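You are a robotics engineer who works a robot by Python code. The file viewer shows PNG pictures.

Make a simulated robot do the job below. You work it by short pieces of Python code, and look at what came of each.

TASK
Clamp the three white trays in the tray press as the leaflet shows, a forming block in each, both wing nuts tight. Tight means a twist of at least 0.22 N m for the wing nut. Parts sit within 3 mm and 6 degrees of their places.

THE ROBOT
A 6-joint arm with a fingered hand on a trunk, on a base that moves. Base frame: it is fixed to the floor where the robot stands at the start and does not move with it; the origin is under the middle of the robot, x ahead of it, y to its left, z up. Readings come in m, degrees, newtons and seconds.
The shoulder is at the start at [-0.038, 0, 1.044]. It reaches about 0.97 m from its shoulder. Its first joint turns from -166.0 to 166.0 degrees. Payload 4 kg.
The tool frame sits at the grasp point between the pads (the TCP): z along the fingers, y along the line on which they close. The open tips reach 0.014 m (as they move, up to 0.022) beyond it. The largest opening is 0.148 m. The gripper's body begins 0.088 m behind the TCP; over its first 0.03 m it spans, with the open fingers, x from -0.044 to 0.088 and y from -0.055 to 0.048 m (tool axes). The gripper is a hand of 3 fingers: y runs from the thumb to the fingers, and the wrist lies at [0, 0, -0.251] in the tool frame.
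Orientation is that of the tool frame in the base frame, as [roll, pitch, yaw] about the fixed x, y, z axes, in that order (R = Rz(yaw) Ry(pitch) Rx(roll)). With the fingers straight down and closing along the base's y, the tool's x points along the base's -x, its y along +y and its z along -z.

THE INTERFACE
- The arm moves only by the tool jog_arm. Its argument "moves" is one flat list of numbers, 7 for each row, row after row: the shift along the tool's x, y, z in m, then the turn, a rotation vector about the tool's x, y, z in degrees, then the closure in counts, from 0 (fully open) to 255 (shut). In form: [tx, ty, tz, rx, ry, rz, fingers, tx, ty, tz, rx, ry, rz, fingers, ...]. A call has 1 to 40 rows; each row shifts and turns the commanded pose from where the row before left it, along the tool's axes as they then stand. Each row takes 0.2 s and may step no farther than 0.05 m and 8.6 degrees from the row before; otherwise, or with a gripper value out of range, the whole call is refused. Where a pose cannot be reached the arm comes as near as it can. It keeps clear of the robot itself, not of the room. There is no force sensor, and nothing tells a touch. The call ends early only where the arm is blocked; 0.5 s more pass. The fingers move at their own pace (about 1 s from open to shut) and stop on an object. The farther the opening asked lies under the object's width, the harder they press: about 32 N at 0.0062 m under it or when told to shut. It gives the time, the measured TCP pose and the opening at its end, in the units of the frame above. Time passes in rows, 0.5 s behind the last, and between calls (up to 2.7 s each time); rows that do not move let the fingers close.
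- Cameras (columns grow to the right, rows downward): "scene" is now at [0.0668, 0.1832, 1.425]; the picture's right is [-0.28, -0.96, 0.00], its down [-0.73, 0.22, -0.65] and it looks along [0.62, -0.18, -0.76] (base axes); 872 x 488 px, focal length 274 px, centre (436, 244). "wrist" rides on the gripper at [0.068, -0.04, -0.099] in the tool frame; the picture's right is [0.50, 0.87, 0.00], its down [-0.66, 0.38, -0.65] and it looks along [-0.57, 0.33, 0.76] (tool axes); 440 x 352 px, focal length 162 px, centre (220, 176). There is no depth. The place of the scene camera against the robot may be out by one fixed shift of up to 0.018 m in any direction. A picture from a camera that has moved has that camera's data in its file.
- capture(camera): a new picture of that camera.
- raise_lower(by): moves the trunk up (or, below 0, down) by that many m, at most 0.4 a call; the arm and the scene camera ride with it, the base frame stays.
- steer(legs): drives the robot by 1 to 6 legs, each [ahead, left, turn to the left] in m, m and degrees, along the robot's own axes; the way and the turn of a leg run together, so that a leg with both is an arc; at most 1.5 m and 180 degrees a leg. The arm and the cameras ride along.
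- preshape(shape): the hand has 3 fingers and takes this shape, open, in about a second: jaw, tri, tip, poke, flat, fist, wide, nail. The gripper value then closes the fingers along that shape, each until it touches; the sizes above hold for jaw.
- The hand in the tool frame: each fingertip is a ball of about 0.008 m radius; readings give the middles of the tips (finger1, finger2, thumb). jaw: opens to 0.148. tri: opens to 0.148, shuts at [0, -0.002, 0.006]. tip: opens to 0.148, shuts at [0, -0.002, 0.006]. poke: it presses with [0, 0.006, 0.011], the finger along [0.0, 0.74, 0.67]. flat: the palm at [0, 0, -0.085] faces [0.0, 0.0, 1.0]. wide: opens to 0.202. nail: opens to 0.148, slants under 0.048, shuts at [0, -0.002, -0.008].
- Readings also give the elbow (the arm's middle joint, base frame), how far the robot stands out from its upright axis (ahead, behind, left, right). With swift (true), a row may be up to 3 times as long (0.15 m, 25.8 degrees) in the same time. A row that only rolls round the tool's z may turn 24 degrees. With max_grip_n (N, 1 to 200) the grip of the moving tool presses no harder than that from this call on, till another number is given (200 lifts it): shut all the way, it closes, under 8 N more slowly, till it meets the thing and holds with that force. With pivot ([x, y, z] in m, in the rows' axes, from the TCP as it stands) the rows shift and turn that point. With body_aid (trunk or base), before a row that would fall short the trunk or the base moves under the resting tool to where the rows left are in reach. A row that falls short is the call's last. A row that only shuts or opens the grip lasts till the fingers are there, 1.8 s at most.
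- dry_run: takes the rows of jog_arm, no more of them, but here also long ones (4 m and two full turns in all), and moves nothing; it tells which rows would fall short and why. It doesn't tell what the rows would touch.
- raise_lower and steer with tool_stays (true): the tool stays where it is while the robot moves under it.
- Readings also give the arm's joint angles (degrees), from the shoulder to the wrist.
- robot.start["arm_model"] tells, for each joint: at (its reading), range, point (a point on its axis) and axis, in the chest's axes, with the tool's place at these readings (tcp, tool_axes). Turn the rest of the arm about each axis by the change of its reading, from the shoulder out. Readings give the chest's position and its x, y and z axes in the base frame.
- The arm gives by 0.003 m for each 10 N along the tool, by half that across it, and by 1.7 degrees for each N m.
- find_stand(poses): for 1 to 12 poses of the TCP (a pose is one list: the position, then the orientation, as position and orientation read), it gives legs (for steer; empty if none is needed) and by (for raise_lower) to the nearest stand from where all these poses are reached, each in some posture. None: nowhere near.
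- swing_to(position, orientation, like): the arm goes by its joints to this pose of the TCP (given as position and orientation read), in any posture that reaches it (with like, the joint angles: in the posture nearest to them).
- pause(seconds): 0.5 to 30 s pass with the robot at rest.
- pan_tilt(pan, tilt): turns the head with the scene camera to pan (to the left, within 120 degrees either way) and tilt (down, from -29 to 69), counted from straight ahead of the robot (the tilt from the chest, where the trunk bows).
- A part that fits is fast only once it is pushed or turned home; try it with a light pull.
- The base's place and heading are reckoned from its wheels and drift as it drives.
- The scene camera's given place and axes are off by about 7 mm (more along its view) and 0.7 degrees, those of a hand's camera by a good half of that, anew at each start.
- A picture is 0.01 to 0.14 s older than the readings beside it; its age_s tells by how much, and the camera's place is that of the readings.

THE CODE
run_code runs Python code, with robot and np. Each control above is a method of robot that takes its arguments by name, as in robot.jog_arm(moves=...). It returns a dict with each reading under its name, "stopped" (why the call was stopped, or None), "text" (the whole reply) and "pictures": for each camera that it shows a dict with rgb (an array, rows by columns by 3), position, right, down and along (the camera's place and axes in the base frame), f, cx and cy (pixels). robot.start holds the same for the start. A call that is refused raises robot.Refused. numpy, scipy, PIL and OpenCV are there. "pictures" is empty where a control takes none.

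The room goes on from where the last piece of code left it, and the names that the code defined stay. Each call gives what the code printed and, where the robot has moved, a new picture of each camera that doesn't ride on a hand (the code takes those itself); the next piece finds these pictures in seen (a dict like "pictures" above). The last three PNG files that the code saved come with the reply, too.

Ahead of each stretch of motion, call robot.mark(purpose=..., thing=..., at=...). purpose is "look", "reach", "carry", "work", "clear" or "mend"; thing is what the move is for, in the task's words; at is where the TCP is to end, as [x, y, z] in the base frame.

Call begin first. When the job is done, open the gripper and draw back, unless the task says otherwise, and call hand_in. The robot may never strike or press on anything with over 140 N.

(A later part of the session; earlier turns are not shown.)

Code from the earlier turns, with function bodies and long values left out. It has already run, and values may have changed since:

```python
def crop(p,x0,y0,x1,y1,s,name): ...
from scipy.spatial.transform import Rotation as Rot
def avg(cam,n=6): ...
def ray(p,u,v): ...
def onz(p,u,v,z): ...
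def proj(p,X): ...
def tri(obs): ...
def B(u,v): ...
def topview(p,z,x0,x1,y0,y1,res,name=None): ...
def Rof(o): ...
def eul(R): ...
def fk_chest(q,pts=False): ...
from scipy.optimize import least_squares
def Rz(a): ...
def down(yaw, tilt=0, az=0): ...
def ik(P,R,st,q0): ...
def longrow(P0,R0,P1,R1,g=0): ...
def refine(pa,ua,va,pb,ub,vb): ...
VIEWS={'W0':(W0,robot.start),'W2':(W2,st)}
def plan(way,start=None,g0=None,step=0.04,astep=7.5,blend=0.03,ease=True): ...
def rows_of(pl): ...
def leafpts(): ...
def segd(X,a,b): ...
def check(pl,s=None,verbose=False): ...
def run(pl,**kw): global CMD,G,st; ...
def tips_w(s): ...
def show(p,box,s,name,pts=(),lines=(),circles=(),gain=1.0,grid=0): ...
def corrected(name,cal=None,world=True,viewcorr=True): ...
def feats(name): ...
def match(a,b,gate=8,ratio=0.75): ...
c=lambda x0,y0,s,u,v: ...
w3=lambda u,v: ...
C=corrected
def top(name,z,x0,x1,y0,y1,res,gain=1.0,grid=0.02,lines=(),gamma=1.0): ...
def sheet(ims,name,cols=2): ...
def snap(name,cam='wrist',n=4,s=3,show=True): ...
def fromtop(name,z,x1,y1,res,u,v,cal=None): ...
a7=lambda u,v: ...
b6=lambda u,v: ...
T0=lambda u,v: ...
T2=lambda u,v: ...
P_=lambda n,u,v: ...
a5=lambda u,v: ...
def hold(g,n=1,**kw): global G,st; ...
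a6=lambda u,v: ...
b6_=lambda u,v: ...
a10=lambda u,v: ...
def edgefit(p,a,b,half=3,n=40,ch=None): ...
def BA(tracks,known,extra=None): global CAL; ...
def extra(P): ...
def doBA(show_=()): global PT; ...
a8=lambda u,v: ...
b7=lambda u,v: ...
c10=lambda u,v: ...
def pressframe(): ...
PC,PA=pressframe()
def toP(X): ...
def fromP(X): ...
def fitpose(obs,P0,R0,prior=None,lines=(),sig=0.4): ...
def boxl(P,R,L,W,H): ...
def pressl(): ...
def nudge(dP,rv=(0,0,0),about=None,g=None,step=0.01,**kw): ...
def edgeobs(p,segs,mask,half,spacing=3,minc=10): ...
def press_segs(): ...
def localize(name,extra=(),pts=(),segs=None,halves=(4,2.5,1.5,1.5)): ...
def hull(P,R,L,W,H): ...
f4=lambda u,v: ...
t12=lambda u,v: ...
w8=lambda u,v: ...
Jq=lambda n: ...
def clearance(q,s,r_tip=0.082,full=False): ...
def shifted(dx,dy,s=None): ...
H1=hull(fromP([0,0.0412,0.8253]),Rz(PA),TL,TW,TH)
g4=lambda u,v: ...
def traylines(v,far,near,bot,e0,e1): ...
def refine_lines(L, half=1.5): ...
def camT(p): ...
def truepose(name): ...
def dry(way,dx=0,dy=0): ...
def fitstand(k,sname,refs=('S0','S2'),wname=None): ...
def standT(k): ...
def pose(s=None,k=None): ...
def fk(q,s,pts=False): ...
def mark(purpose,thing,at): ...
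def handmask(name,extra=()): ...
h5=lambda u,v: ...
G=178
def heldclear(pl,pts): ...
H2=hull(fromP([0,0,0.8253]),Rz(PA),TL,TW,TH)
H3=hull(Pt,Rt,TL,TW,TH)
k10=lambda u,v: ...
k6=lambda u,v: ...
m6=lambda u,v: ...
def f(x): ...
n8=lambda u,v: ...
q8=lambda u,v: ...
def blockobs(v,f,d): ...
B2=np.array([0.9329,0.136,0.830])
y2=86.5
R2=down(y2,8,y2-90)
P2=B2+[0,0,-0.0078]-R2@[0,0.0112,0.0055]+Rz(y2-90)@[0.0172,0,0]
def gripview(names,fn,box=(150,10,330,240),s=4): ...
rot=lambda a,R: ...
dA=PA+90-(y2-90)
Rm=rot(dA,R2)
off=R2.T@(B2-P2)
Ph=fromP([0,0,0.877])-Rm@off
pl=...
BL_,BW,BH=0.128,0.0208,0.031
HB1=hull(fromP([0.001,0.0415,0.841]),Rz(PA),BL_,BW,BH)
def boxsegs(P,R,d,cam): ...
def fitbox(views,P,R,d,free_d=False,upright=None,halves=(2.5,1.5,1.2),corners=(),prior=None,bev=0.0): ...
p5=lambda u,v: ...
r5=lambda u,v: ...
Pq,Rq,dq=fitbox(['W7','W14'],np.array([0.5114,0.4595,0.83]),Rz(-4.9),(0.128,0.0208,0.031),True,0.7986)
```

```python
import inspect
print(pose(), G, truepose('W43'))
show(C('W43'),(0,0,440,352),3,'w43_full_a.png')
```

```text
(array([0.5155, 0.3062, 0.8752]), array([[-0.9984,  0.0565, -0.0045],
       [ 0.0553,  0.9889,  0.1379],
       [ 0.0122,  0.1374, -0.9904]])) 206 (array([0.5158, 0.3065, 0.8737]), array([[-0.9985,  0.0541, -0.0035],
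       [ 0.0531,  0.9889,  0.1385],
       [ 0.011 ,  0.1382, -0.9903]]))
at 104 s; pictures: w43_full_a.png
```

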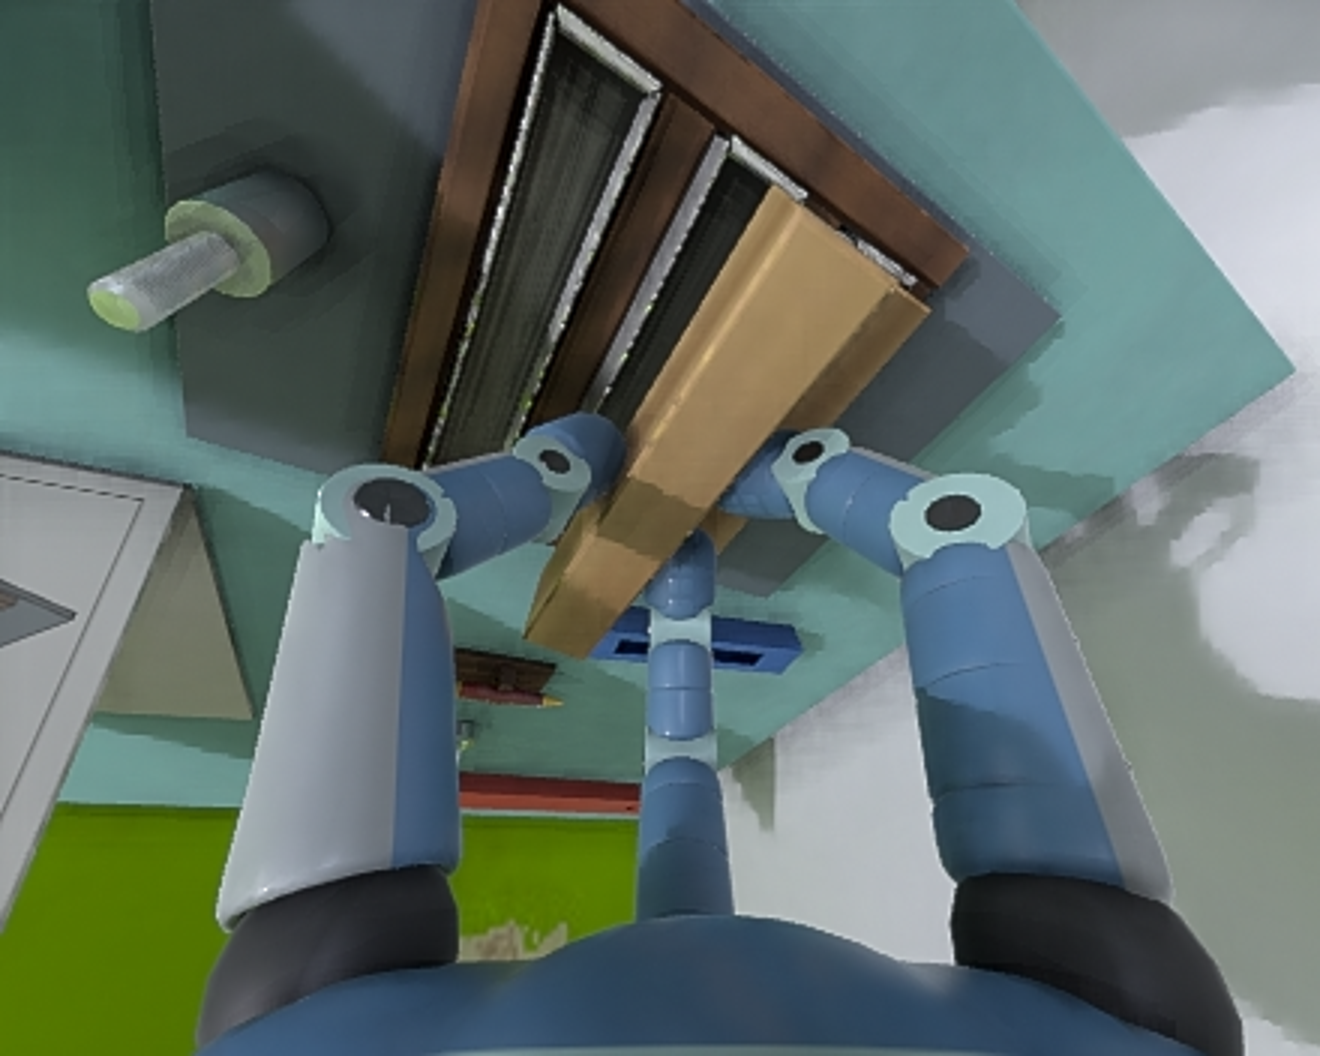

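```python
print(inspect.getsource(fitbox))
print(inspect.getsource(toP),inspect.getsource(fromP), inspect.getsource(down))
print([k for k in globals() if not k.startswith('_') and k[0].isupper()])
Pt,Rt=truepose('W43')
Pb0=Pt+Rt@np.array([0,-0.0047,-0.0046]);Rb0=Rz(PA)
f=lambda u,v:c(160,30,7,u,v)
cor=[('W43',(-1,-1,0),f(685,220)),('W43',(-1,-1,1),f(742,268)),('W43',(-1,1,1),f(978,455)),('W43',(1,-1,1),f(100,1280)),('W43',(1,1,1),f(243,1330)),('W43',(1,-1,0),f(150,1120))]
obs=[(v,(a*0.130/2,b*0.0212/2,(t-1)*0.030),uv) for v,(a,b,t),uv in cor]
Pb,Rb=fitpose(obs,Pb0,Rb0,prior=lambda P,R:[((Rt.T@(P-Pt))[1]+0.0047)/0.0005])
print(toP(Pb),eul(Rz(-PA)@Rb), Rt.T@(Pb-Pt))
show(C('W43'),(160,30,330,230),7,'w43_fit_a.png',lines=boxl(Pb,Rb,0.130,0.0212,0.030))
```

```text
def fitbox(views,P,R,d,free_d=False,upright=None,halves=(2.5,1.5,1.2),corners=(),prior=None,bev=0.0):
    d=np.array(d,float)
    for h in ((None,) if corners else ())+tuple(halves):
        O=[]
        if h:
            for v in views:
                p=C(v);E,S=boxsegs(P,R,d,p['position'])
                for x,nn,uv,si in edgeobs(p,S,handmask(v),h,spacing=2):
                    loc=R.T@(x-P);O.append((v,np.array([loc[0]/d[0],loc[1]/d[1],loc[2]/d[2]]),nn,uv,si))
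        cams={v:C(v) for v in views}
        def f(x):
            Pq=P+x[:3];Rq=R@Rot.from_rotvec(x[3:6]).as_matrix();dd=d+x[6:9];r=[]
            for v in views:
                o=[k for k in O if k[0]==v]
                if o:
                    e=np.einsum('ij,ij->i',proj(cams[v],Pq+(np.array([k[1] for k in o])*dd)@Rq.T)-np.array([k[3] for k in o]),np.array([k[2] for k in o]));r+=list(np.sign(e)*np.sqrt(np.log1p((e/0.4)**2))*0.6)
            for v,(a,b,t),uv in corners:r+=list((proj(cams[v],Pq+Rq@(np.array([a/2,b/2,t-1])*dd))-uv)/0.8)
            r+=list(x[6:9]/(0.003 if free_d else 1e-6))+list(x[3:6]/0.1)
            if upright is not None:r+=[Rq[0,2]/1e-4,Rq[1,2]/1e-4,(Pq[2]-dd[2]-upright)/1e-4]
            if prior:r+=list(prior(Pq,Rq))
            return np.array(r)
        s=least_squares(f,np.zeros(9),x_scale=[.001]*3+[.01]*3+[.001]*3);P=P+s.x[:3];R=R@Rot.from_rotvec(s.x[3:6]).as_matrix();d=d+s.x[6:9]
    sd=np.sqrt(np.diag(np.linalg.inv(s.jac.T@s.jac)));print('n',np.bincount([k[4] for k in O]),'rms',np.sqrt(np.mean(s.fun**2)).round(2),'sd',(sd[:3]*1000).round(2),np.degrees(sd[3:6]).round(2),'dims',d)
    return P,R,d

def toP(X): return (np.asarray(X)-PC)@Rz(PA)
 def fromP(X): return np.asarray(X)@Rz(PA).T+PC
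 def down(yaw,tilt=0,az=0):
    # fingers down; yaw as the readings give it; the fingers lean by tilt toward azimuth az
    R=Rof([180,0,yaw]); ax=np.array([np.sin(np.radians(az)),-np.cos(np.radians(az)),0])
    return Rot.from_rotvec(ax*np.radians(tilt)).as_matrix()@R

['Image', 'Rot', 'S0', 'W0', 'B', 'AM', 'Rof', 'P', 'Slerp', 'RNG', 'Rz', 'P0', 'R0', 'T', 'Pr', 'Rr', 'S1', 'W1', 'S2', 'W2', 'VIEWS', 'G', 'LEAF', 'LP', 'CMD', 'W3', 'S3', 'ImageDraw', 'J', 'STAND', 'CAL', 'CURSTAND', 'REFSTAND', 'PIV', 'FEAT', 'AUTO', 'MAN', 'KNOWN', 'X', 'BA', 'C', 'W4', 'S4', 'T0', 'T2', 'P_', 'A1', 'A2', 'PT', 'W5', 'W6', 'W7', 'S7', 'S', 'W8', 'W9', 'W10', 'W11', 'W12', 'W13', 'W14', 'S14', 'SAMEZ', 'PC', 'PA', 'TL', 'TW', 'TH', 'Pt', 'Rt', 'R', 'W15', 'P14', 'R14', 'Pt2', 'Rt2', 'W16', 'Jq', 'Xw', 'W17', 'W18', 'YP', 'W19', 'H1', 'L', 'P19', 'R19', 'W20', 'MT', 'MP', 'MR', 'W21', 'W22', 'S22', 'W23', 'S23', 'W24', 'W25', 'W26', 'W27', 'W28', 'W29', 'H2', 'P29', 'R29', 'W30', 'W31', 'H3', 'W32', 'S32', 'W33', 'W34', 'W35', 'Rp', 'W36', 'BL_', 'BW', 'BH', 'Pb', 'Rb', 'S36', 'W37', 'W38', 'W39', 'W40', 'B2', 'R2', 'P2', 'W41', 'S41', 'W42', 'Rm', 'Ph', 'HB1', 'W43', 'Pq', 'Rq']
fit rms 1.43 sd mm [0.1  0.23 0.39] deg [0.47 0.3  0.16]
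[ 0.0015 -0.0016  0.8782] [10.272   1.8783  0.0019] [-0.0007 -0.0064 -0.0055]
at 104 s; pictures: w43_fit_a.png
```

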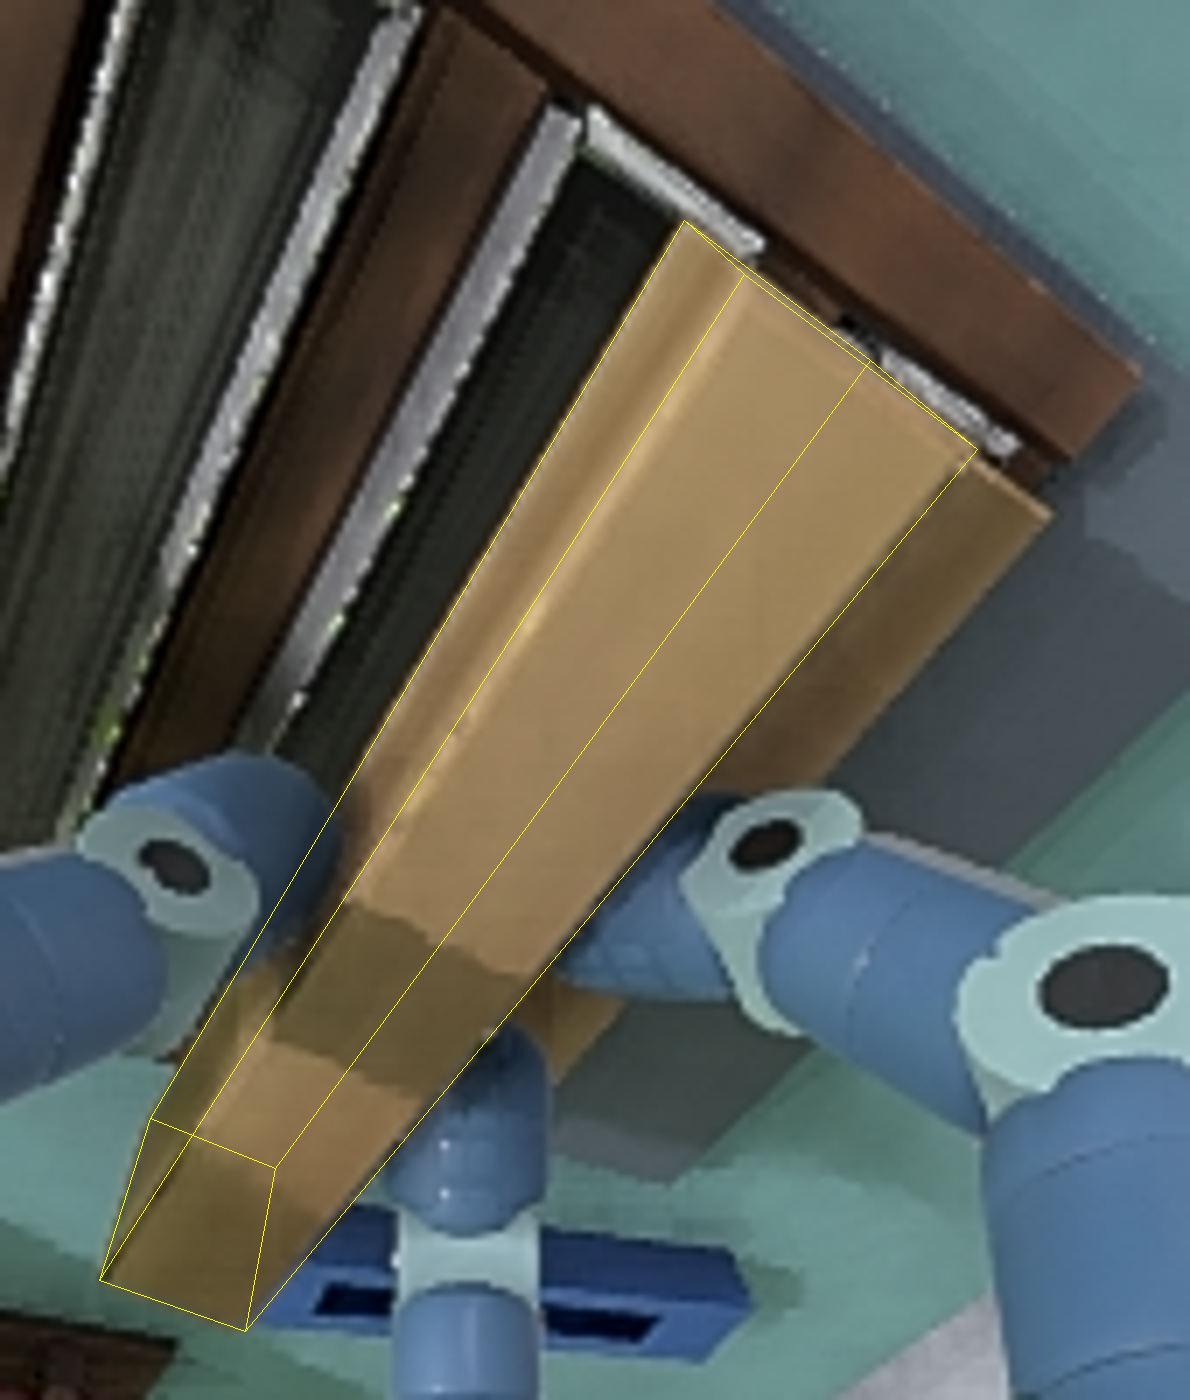

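```python
for n in ['W40','W41','W42','W43']:
    s_=VIEWS[n][1];print(n,s_['position'],s_['orientation'],s_['opening'],s_['fingertips'])
ims=[show(C(n),(160,30,330,230),4,None) for n in ['W41','W42','W43']]
sheet(ims,'cmp_b2_a.png')
snap('S44','scene',show=False)
uv=proj(C('S44'),Pb);print(uv,C('S44')['position'])
u,v=uv.astype(int)
show(C('S44'),(u-50,v-40,u+50,v+40),12,'s44_a.png')
```

```text
W40 [0.4976, 0.3414, 0.84] [-179.7, 2.6, 177.2] 0.0467 [[0.0267, 0.015, 0.006], [-0.0248, 0.0159, 0.005], [-0.0006, -0.0308, 0.0059]]
W41 [0.9392, 0.1303, 0.8715] [170.8, -0.2, 87.1] 0.0521 [[0.0287, 0.0168, 0.0061], [-0.0293, 0.0172, 0.0047], [-0.0001, -0.0346, 0.0056]]
W42 [0.9398, 0.1289, 0.8263] [171.9, 0.1, 86.4] 0.0299 [[0.0139, 0.0103, 0.0046], [-0.0138, 0.0097, 0.004], [-0.0003, -0.0224, 0.0059]]
W43 [0.517, 0.2998, 0.8752] [172.1, -0.7, 176.8] 0.0317 [[0.0133, 0.0092, 0.0028], [-0.0143, 0.0088, 0.0026], [-0.0001, -0.0244, 0.005]]
[349.8031 369.4509] [0.2887 0.1578 1.5358]
at 104 s; pictures: cmp_b2_a.png, s44_a.png
```

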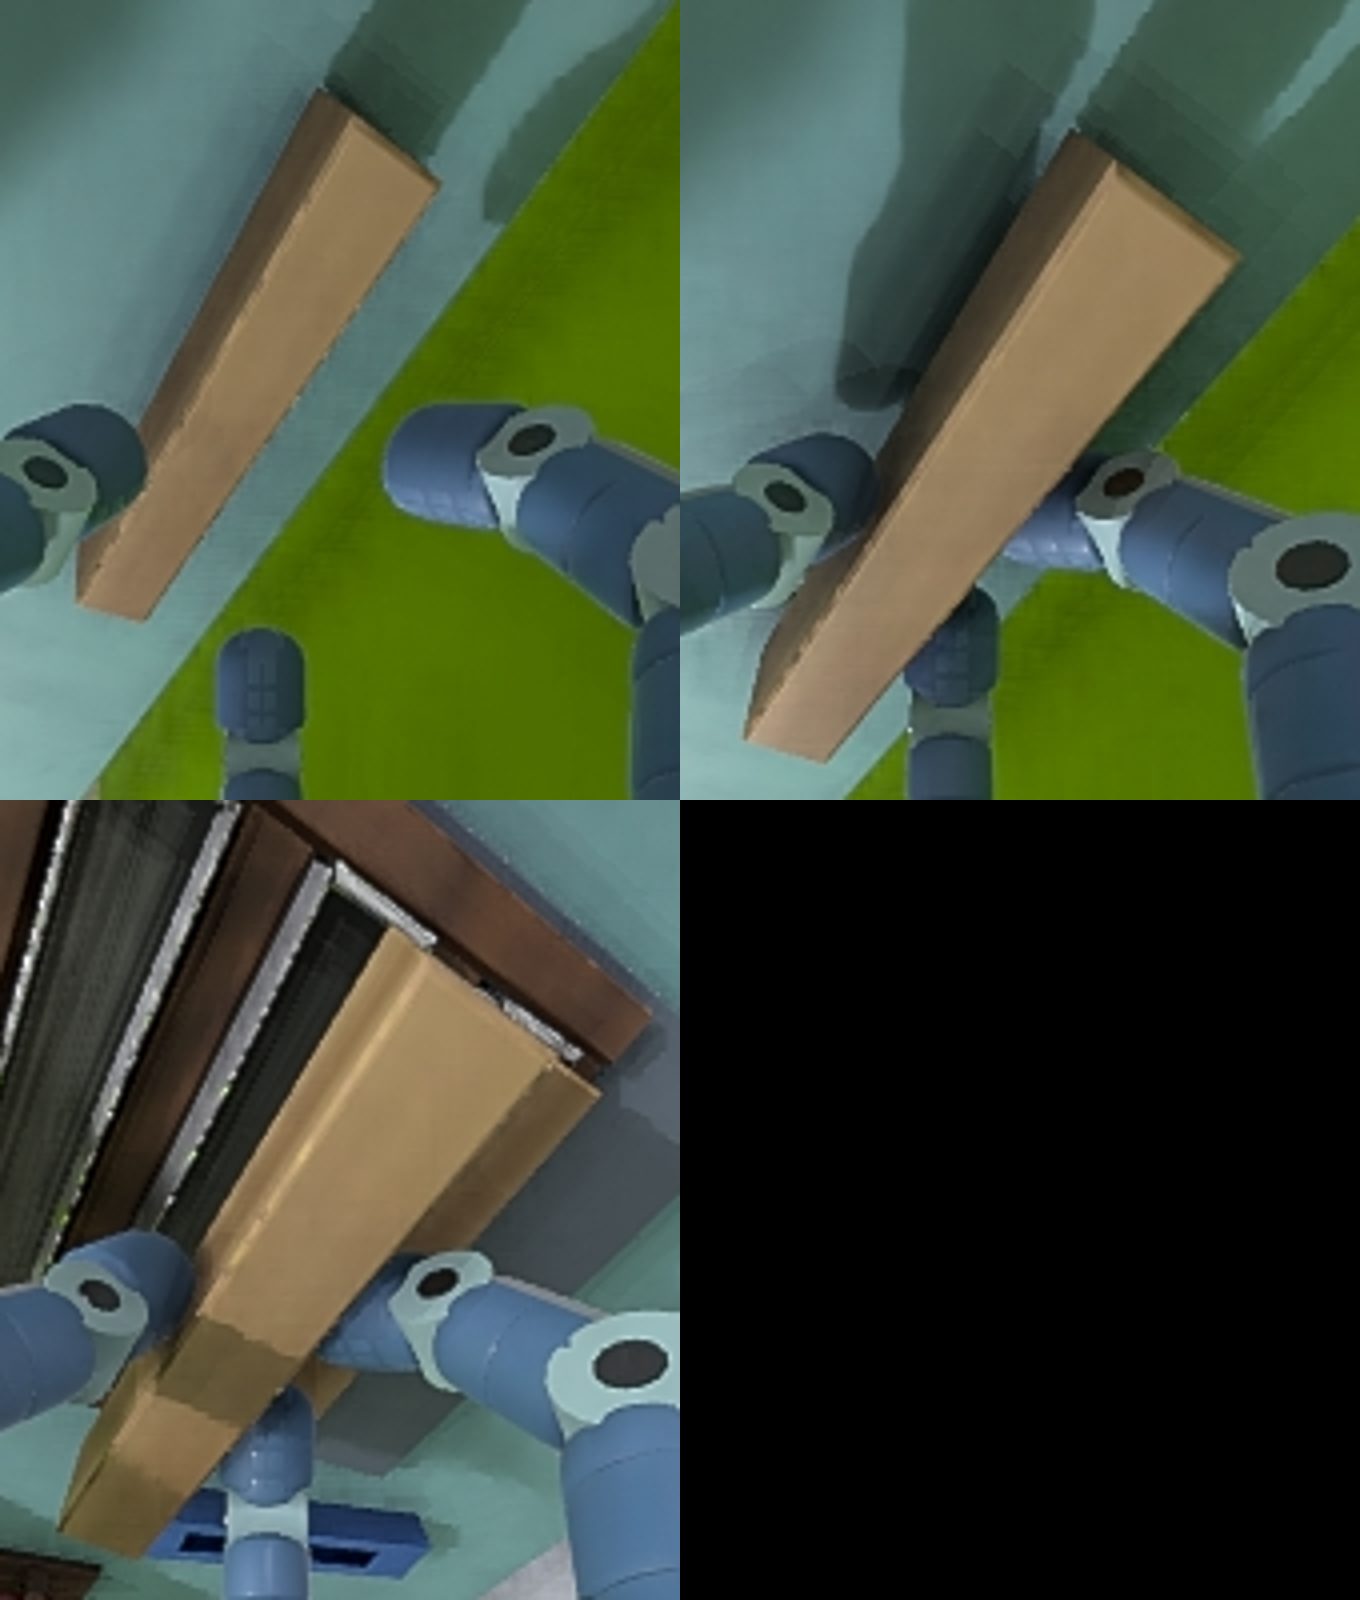

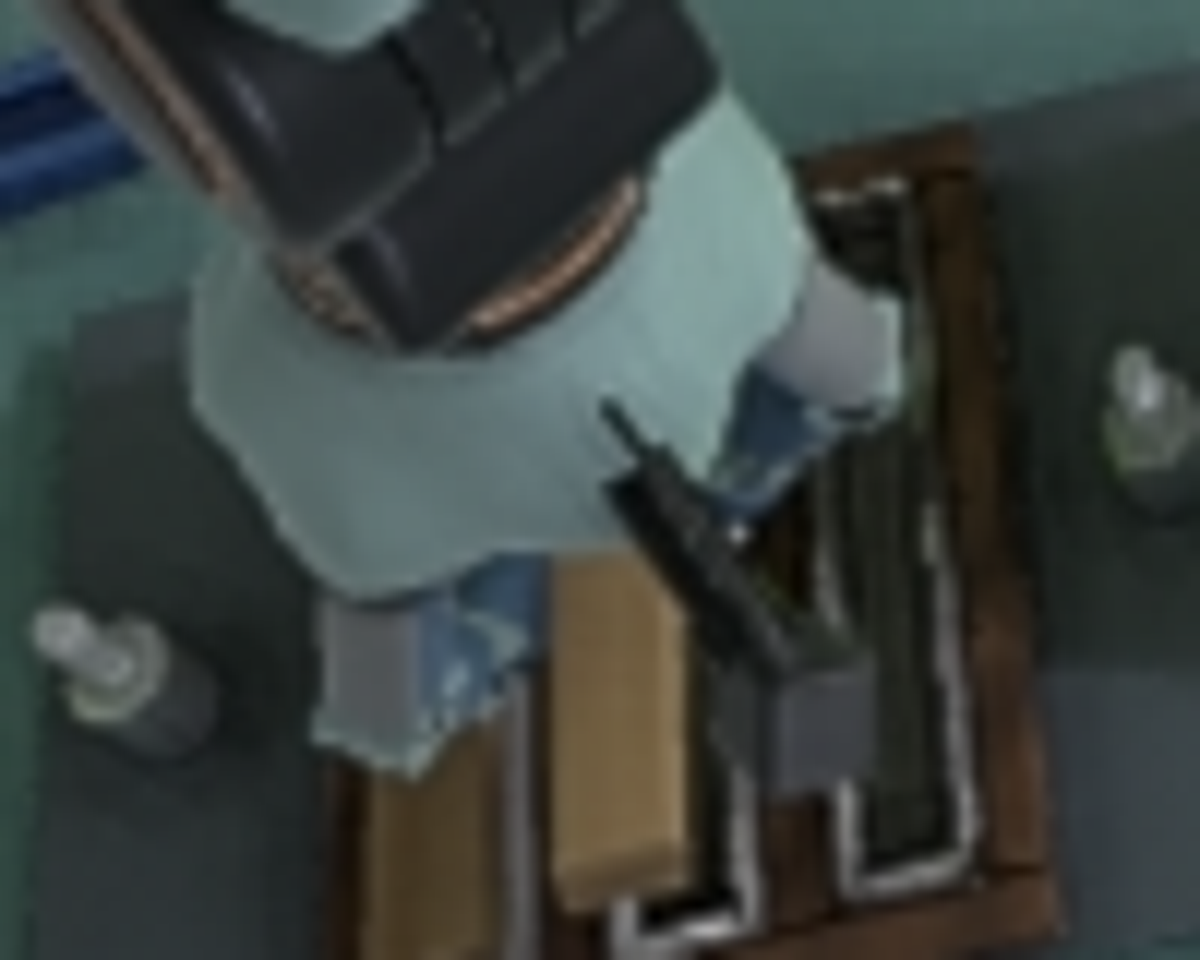

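```python
g=lambda u,v:c(160,30,4,u,v)
D={'W41':{(-1,-1,0):g(319,88),(-1,-1,1):g(351,114),(-1,1,1):g(442,184),(1,-1,1):g(77,602),(1,1,1):g(142,622),(1,-1,0):g(80,545)},
   'W42':{(-1,-1,0):g(393,128),(-1,-1,1):g(433,158),(-1,1,1):g(563,260),(1,-1,1):g(63,738),(1,1,1):g(145,765),(1,-1,0):g(85,645)},
   'W43':{k:uv for _,k,uv in cor}}
dims=np.array([0.130,0.0212,0.030])
for n in D:
    Pt,Rt=truepose(n)
    R0=Rt@Rof([180,0,180]).T
    ob=[(n,(a*dims[0]/2,b*dims[1]/2,(t-1)*dims[2]),uv) for (a,b,t),uv in D[n].items()]
    Pq,Rq=fitpose(ob,Pt+Rt@np.array([0,-0.005,0.04 if n=='W41' else -0.004]),Rz(eul(R0)[2]))
    print(n,Pq,eul(Rq),'tool',Rt.T@(Pq-Pt),eul(Rof([180,0,180]).T.T@Rt.T@Rq))
    Pq,Rq,d=fitbox([n],Pq,Rq,dims)
    print('  edges',Pq,eul(Rq),'tool',Rt.T@(Pq-Pt))
ims=[show(C(n),(235,45,315,115),10,None) for n in ['W41','W42','W43']]
sheet(ims,'cmp_b2_b.png')
```

```text
fit rms 1.6 sd mm [0.31 0.16 0.66] deg [0.64 0.5  0.23]
W41 [0.9333 0.1358 0.8288] [  2.176   -0.7674 -94.0465] tool [-0.002  -0.0093  0.0414] [-7.0188 -1.0692 -0.8603]
n [37 57 12  6  9] rms 0.31 sd [0.66 0.11 1.12] [0.97 1.   0.44] dims [0.13   0.0212 0.03  ]
  edges [0.934  0.136  0.8272] [  1.0959  -1.7121 -94.1233] tool [-0.0018 -0.009   0.0431]
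fit rms 0.94 sd mm [0.25 0.1  0.4 ] deg [0.48 0.31 0.17]
W42 [0.9318 0.1351 0.8307] [  8.8159   0.3668 -93.3619] tool [-0.0005 -0.0053 -0.0058] [0.7965 0.5117 0.0902]
n [34 28 15  7 10  9] rms 0.2 sd [0.48 0.07 0.52] [0.75 0.48 0.22] dims [0.13   0.0212 0.03  ]
  edges [0.9321 0.1352 0.8301] [  8.1562  -0.2577 -93.5851] tool [-0.0004 -0.0051 -0.0053]
fit rms 1.1 sd mm [0.1  0.24 0.39] deg [0.47 0.3  0.16]
W43 [0.5162 0.299  0.8786] [10.6069  2.1366 -2.7847] tool [-0.0007 -0.0067 -0.0059] [2.6597 1.5275 0.0497]
n [35 31 14  8 10  7] rms 0.24 sd [0.18 0.37 0.39] [0.56 0.43 0.18] dims [0.13   0.0212 0.03  ]
  edges [0.5156 0.2989 0.8781] [10.8094  1.4176 -3.107 ] tool [-0.0001 -0.007  -0.0054]
at 104 s; pictures: cmp_b2_b.png
```

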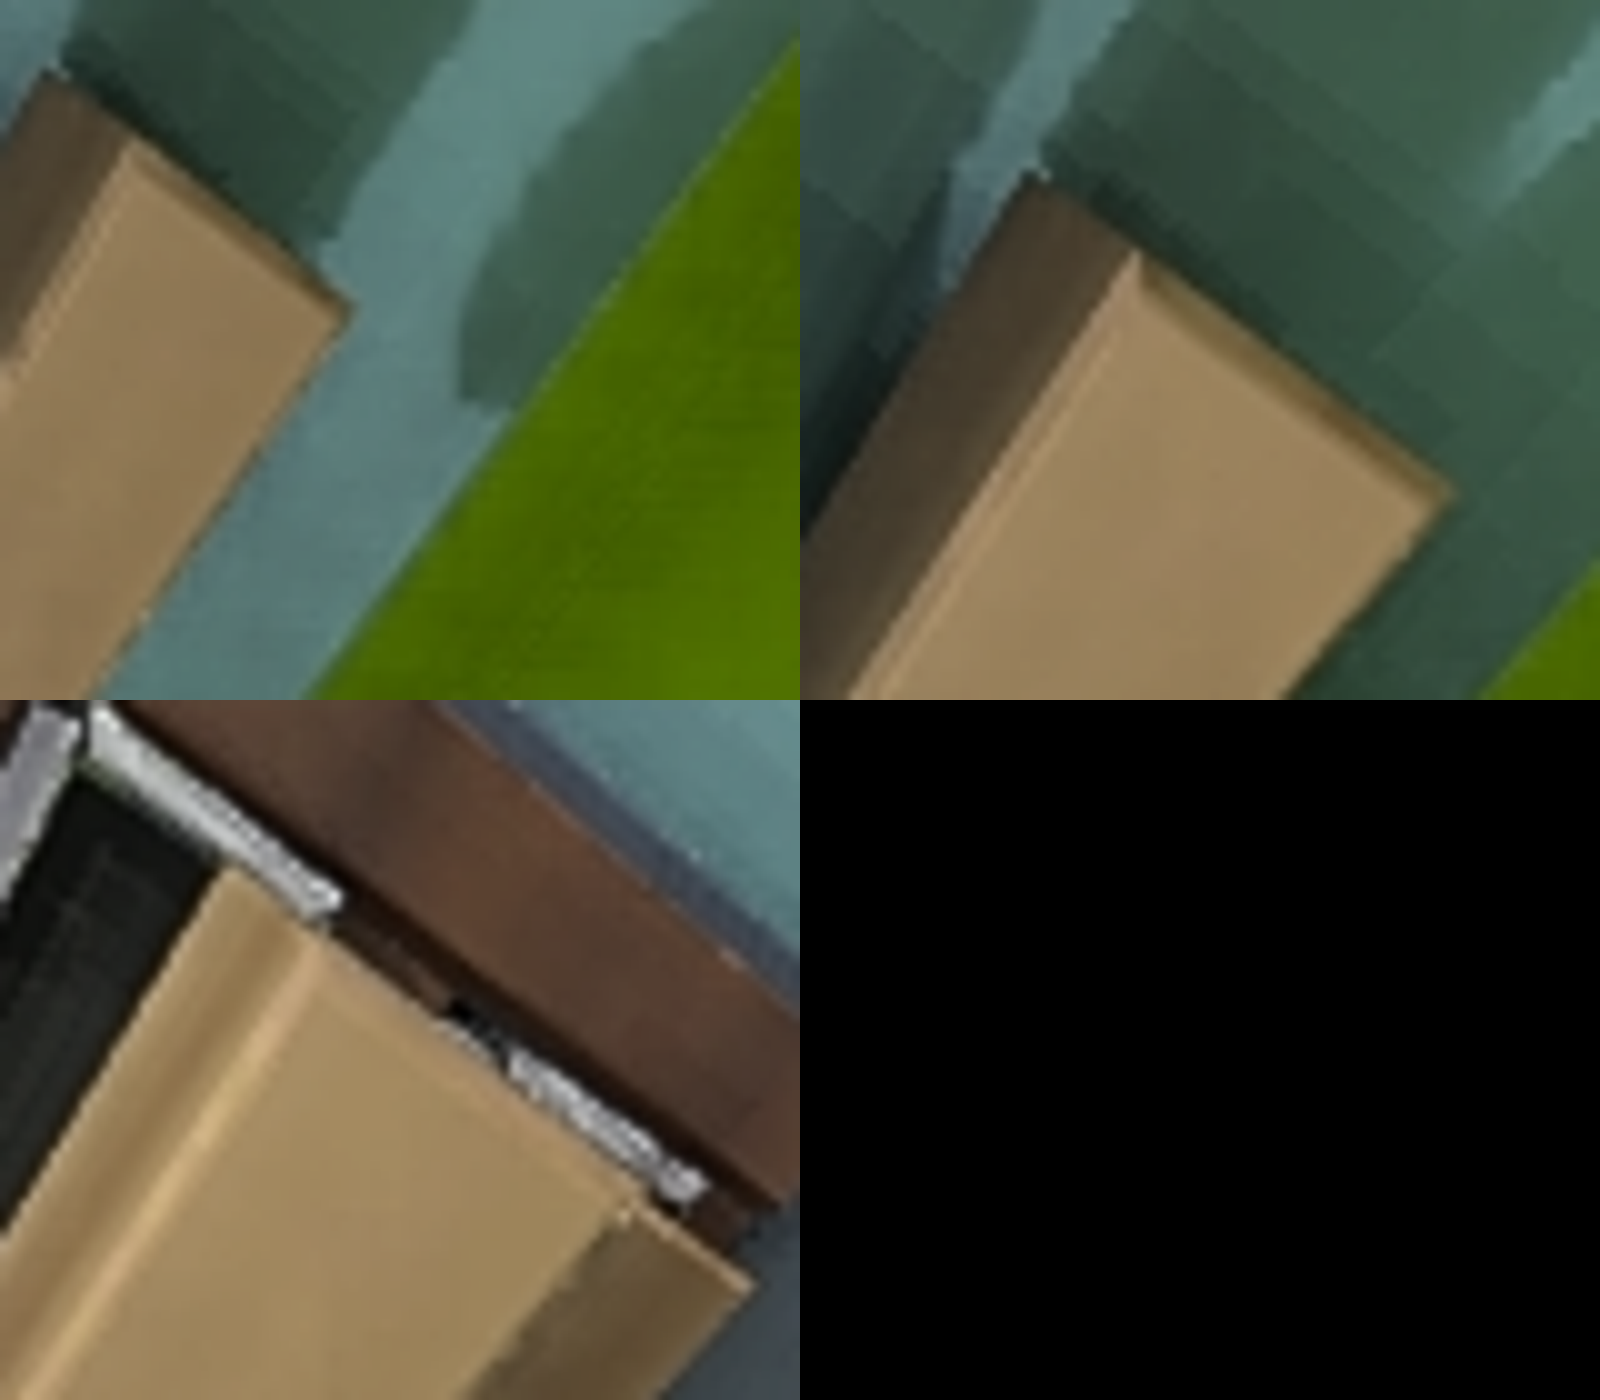

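```python
p=C('W43')
for uv in [(583,140),(400,510),(300,705),(590,108),(765,243),(750,258),(548,103)]:
    print(uv,toP(onz(p,f(*uv),0.8253)))
im=top('W43',0.8253,0.435,0.535,0.24,0.37,0.000125,1.6,0.01) if False else None
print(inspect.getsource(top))
# tray rim model
def trayl(y,x=0.001,L=0.1295,W=0.0222,z=0.8253):
    return [[fromP([x+a*L/2,y+b*W/2,z]) for a,b in ((1,1),(1,-1),(-1,-1),(-1,1),(1,1))]]
show(C('W43'),(140,0,320,170),8,'w43_tray.png',lines=trayl(0)+trayl(-0.042)+trayl(0.042),gain=1.5)
```

```text
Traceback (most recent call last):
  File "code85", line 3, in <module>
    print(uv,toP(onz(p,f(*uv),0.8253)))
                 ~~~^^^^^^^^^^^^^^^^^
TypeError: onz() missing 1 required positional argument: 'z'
at 104 s; pictures: none, as the robot has not moved
```

```python
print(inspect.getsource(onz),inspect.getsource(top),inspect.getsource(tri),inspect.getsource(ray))
for uv in [(583,140),(400,510),(300,705),(590,108),(765,243),(750,258),(548,103)]:
    print(uv,toP(onz(p,*f(*uv),0.8253)))
def trayl(y,x=0.001,L=0.1295,W=0.0222,z=0.8253):
    return [[fromP([x+a*L/2,y+b*W/2,z]) for a,b in ((1,1),(1,-1),(-1,-1),(-1,1),(1,1))]]
show(C('W43'),(140,0,320,170),8,'w43_tray.png',lines=trayl(0)+trayl(-0.042)+trayl(0.042),gain=1.5)
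```

```text
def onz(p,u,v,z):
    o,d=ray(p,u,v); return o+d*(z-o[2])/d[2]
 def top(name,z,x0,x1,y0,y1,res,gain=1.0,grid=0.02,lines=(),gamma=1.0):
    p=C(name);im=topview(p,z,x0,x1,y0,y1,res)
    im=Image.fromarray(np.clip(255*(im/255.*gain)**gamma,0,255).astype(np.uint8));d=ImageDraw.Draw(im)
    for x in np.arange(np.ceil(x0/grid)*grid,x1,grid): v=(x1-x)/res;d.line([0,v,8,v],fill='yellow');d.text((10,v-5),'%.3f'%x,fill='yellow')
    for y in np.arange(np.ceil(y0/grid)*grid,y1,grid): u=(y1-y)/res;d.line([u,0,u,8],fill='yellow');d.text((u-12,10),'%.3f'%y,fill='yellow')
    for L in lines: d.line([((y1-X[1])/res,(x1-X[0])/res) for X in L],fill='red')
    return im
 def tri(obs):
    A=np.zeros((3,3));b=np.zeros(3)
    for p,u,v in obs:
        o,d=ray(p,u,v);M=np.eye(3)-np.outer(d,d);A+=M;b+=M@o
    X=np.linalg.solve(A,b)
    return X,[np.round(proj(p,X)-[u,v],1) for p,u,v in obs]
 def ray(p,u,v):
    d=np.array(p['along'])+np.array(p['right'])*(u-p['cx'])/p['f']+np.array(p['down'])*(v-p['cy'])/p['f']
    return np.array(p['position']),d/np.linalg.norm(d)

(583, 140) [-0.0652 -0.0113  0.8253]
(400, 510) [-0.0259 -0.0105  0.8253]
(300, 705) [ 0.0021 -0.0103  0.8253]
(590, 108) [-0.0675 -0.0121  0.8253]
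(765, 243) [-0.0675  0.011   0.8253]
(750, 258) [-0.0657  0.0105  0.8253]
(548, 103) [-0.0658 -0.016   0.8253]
at 104 s; pictures: w43_tray.png
```

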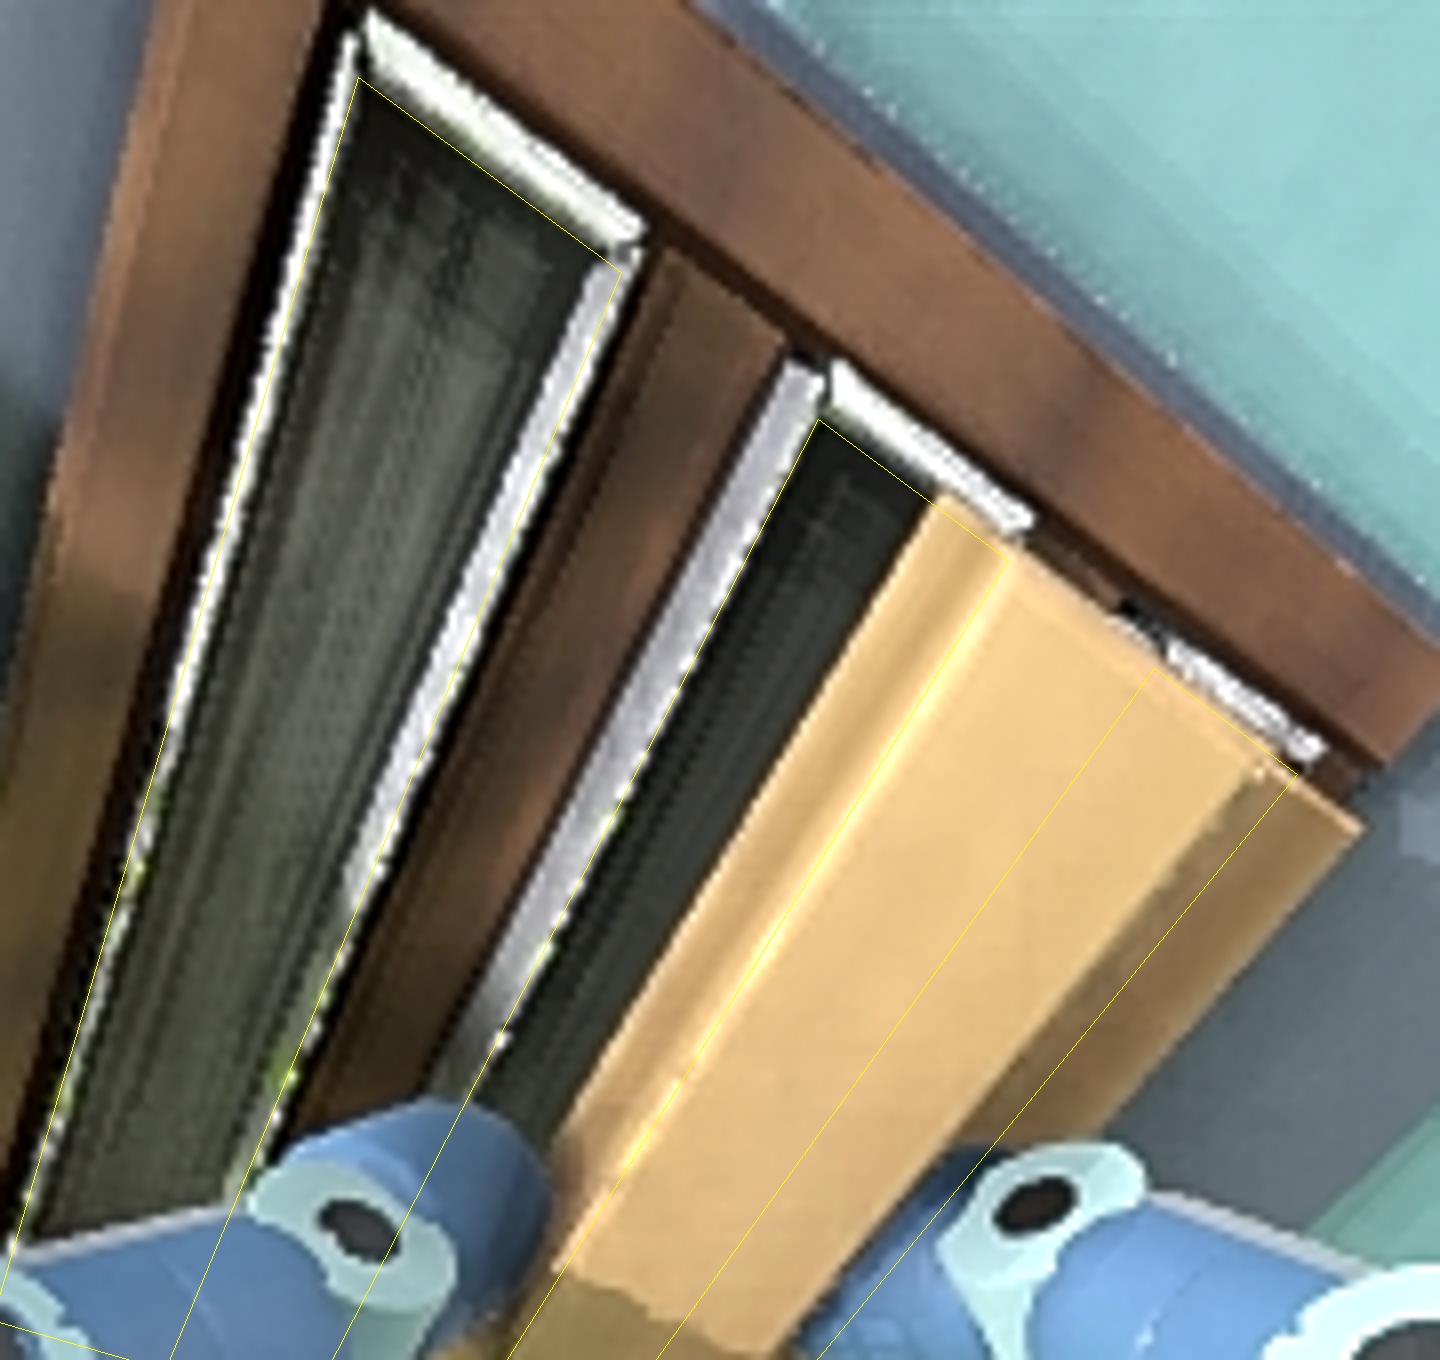

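```python
Pt,Rt=truepose('W43')
Pb=np.array([0.5159,0.2989,0.8783]);Rb=Rof([10.0,1.9,-2.9])
bot=Pb-Rb[:,2]*0.030
print(toP(bot))
Rtar=Rz(PA)@Rof([0,1.9,0]);Q=Rtar@Rb.T
bt=fromP([0.0005,0.0003,0.8253+0.0055])
P,R=pose()
P1=bt+Q@(Pt-bot)+(P-Pt);R1=Q@R
print(P1,eul(R1))
mark('carry','second forming block',P1+[0,0,-0.015])
pl=plan([(P1,R1,G)],step=0.008,astep=3);check(pl)
run(pl)
snap('W44',show=False)
HB2=hull(bt+[0,0,0.03],Rtar,0.134,0.026,0.032)
localize('W44',[H1,H2,H3,HB1,HB2])
show(C('W44'),(140,0,330,230),6,'w44_a.png',lines=trayl(0)+boxl(bt+Rtar[:,2]*0.03,Rtar,0.130,0.0212,0.03),gain=1.3)
```

```text
[0.0002 0.0032 0.8488]
[0.5158 0.3076 0.8564] [-177.9048   -0.6708  177.0711]
rows 5 ik err 0.0 leaflet clearance ('th', 0.155, array([0.516, 0.306, 0.872])) q end [-49.  41.   0. 115.  -9.  24. -29.]
t 105.8 pos [0.5155 0.3086 0.8562] ori [-177.9, -0.3, 177.0] err mm [-0.3  1.  -0.2] deg [-0.02 -0.37 -0.04] open 0.0294 tips [[0.013, 0.0101, 0.0037], [-0.0135, 0.0101, 0.0029], [-0.0001, -0.0235, 0.0062]] q [-49.3, 40.9, 0.0, 114.7, -9.7, 23.8, -28.4]
W44 corr mm [ 0.2 -1.5  0.3] deg [0.02 0.07 0.06] n [55 34 17 23 44 44  0  6] med 0.2 sd [0.33 0.31 0.23]
at 106 s; pictures: scene, w44_a.png
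```

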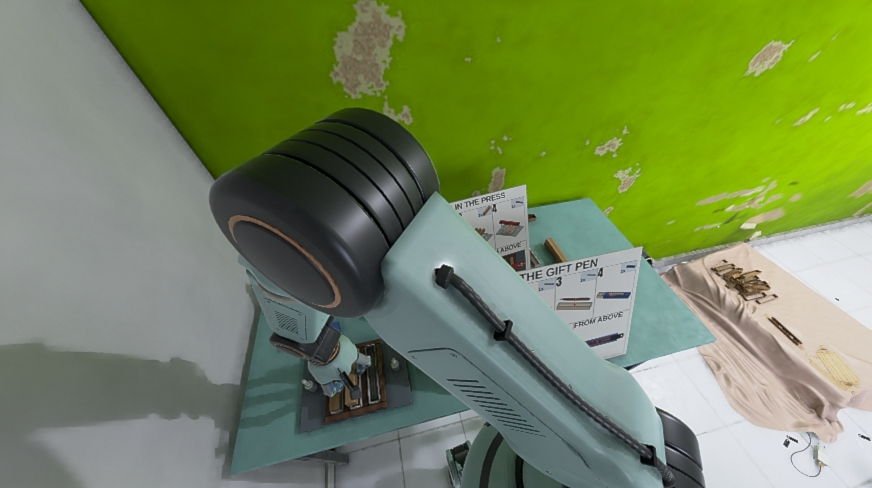

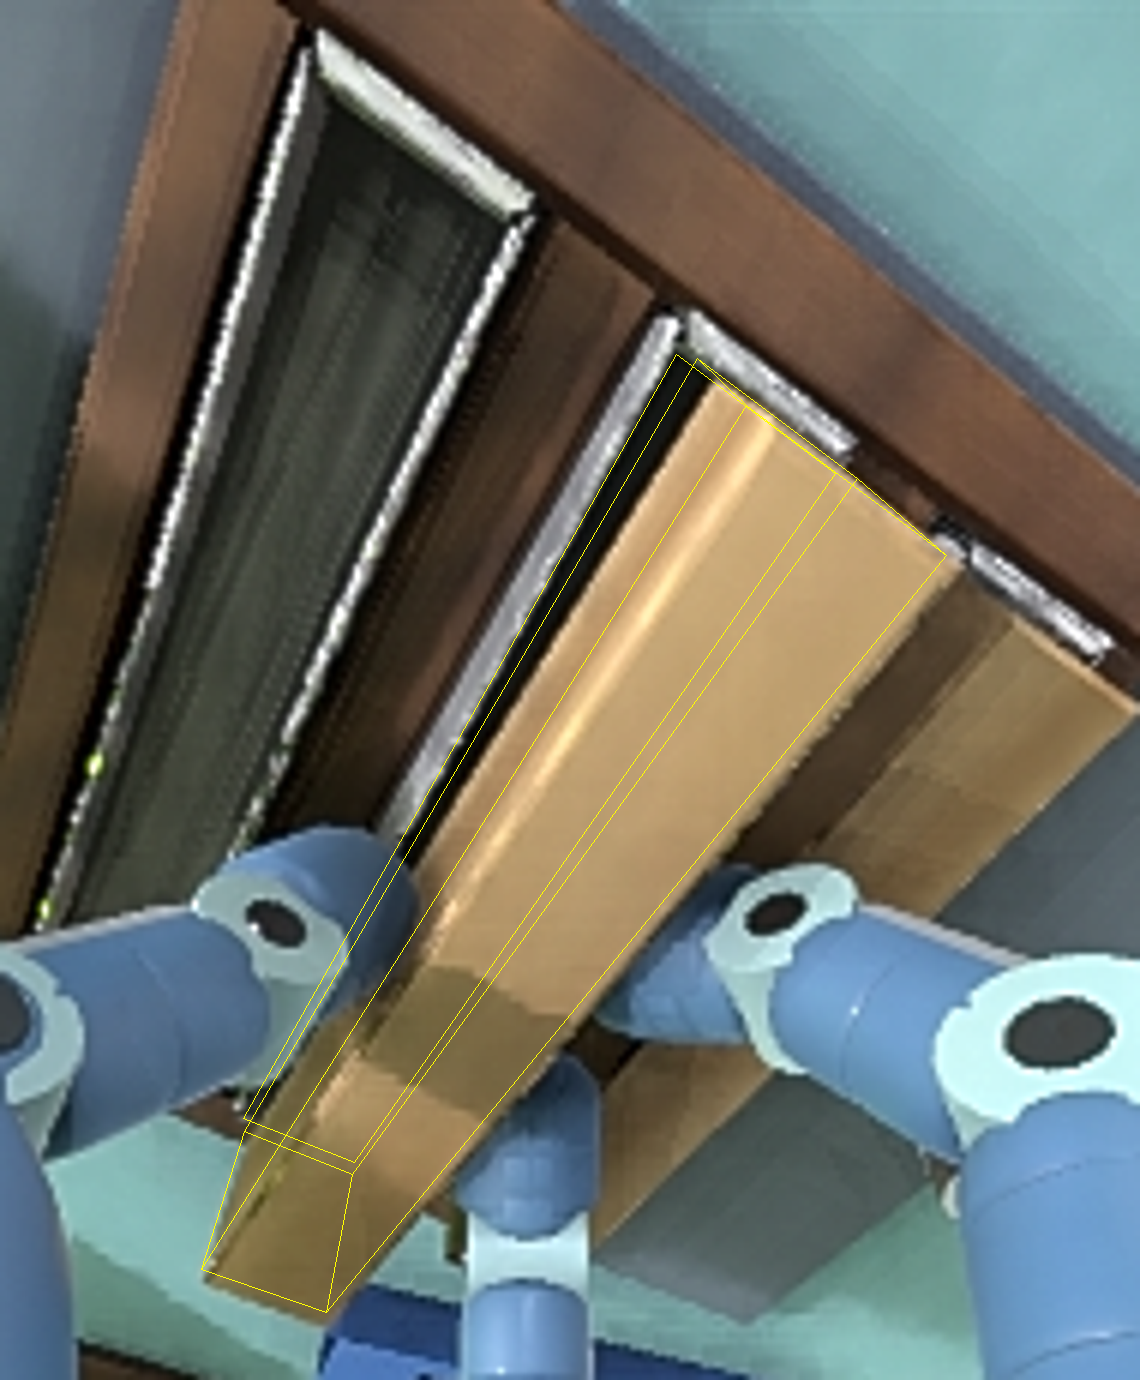

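```python
f=lambda u,v:c(140,0,6,u,v)
cor=[('W44',(-1,-1,0),f(715,375)),('W44',(-1,-1,1),f(768,412)),('W44',(-1,1,1),f(968,566)),('W44',(1,-1,1),f(203,1283)),('W44',(1,1,1),f(325,1325))]
Pt,Rt=truepose('W44');print(Pt,eul(Rt))
ob=[(v,(a*dims[0]/2,b*dims[1]/2,(t-1)*dims[2]),uv) for v,(a,b,t),uv in cor]
Pq,Rq=fitpose(ob,bt+[0,0,0.03],Rtar)
print(toP(Pq),eul(Rz(-PA)@Rq),'tool',Rt.T@(Pq-Pt),'bot',toP(Pq-Rq[:,2]*0.03))
Pq,Rq,d=fitbox(['W44'],Pq,Rq,dims,corners=cor)
print(toP(Pq),eul(Rz(-PA)@Rq),'tool',Rt.T@(Pq-Pt),'bot',toP(Pq-Rq[:,2]*0.03))
for a in(-1,1):
    for b in(-1,1):print(a,b,toP(Pq+Rq@(np.array([a/2,b/2,-1])*dims)))
a=show(C('W44'),(225,40,315,130),9,None,lines=boxl(Pq,Rq,*dims),gain=1.2)
b=show(C('W44'),(155,140,245,230),9,None,lines=boxl(Pq,Rq,*dims),gain=1.4)
a2=show(C('W44'),(225,40,315,130),9,None,gain=1.2)
b2=show(C('W44'),(155,140,245,230),9,None,gain=1.6)
sheet([a,b,a2,b2],'w44_b.png')
```

```text
[0.516  0.3085 0.8559] [-178.1165   -0.3788  177.0952]
fit rms 0.55 sd mm [0.11 0.2  0.43] deg [0.56 0.35 0.18]
[0.0012 0.0014 0.8621] [ 1.1107  0.8917 -0.6079] tool [-0.0003 -0.0063 -0.006 ] bot [0.0007 0.002  0.8322]
n [34 30 15  5 10  7] rms 0.21 sd [0.06 0.27 0.43] [0.49 0.37 0.15] dims [0.13   0.0212 0.03  ]
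[0.0012 0.0015 0.8621] [ 1.2447  0.5929 -0.6946] tool [-0.0004 -0.0063 -0.006 ] bot [0.0009 0.0021 0.8321]
-1 -1 [-0.0642 -0.0077  0.8325]
-1 1 [-0.0639  0.0135  0.833 ]
1 -1 [ 0.0658 -0.0093  0.8312]
1 1 [0.0661 0.0119 0.8316]
at 106 s; pictures: w44_b.png
```

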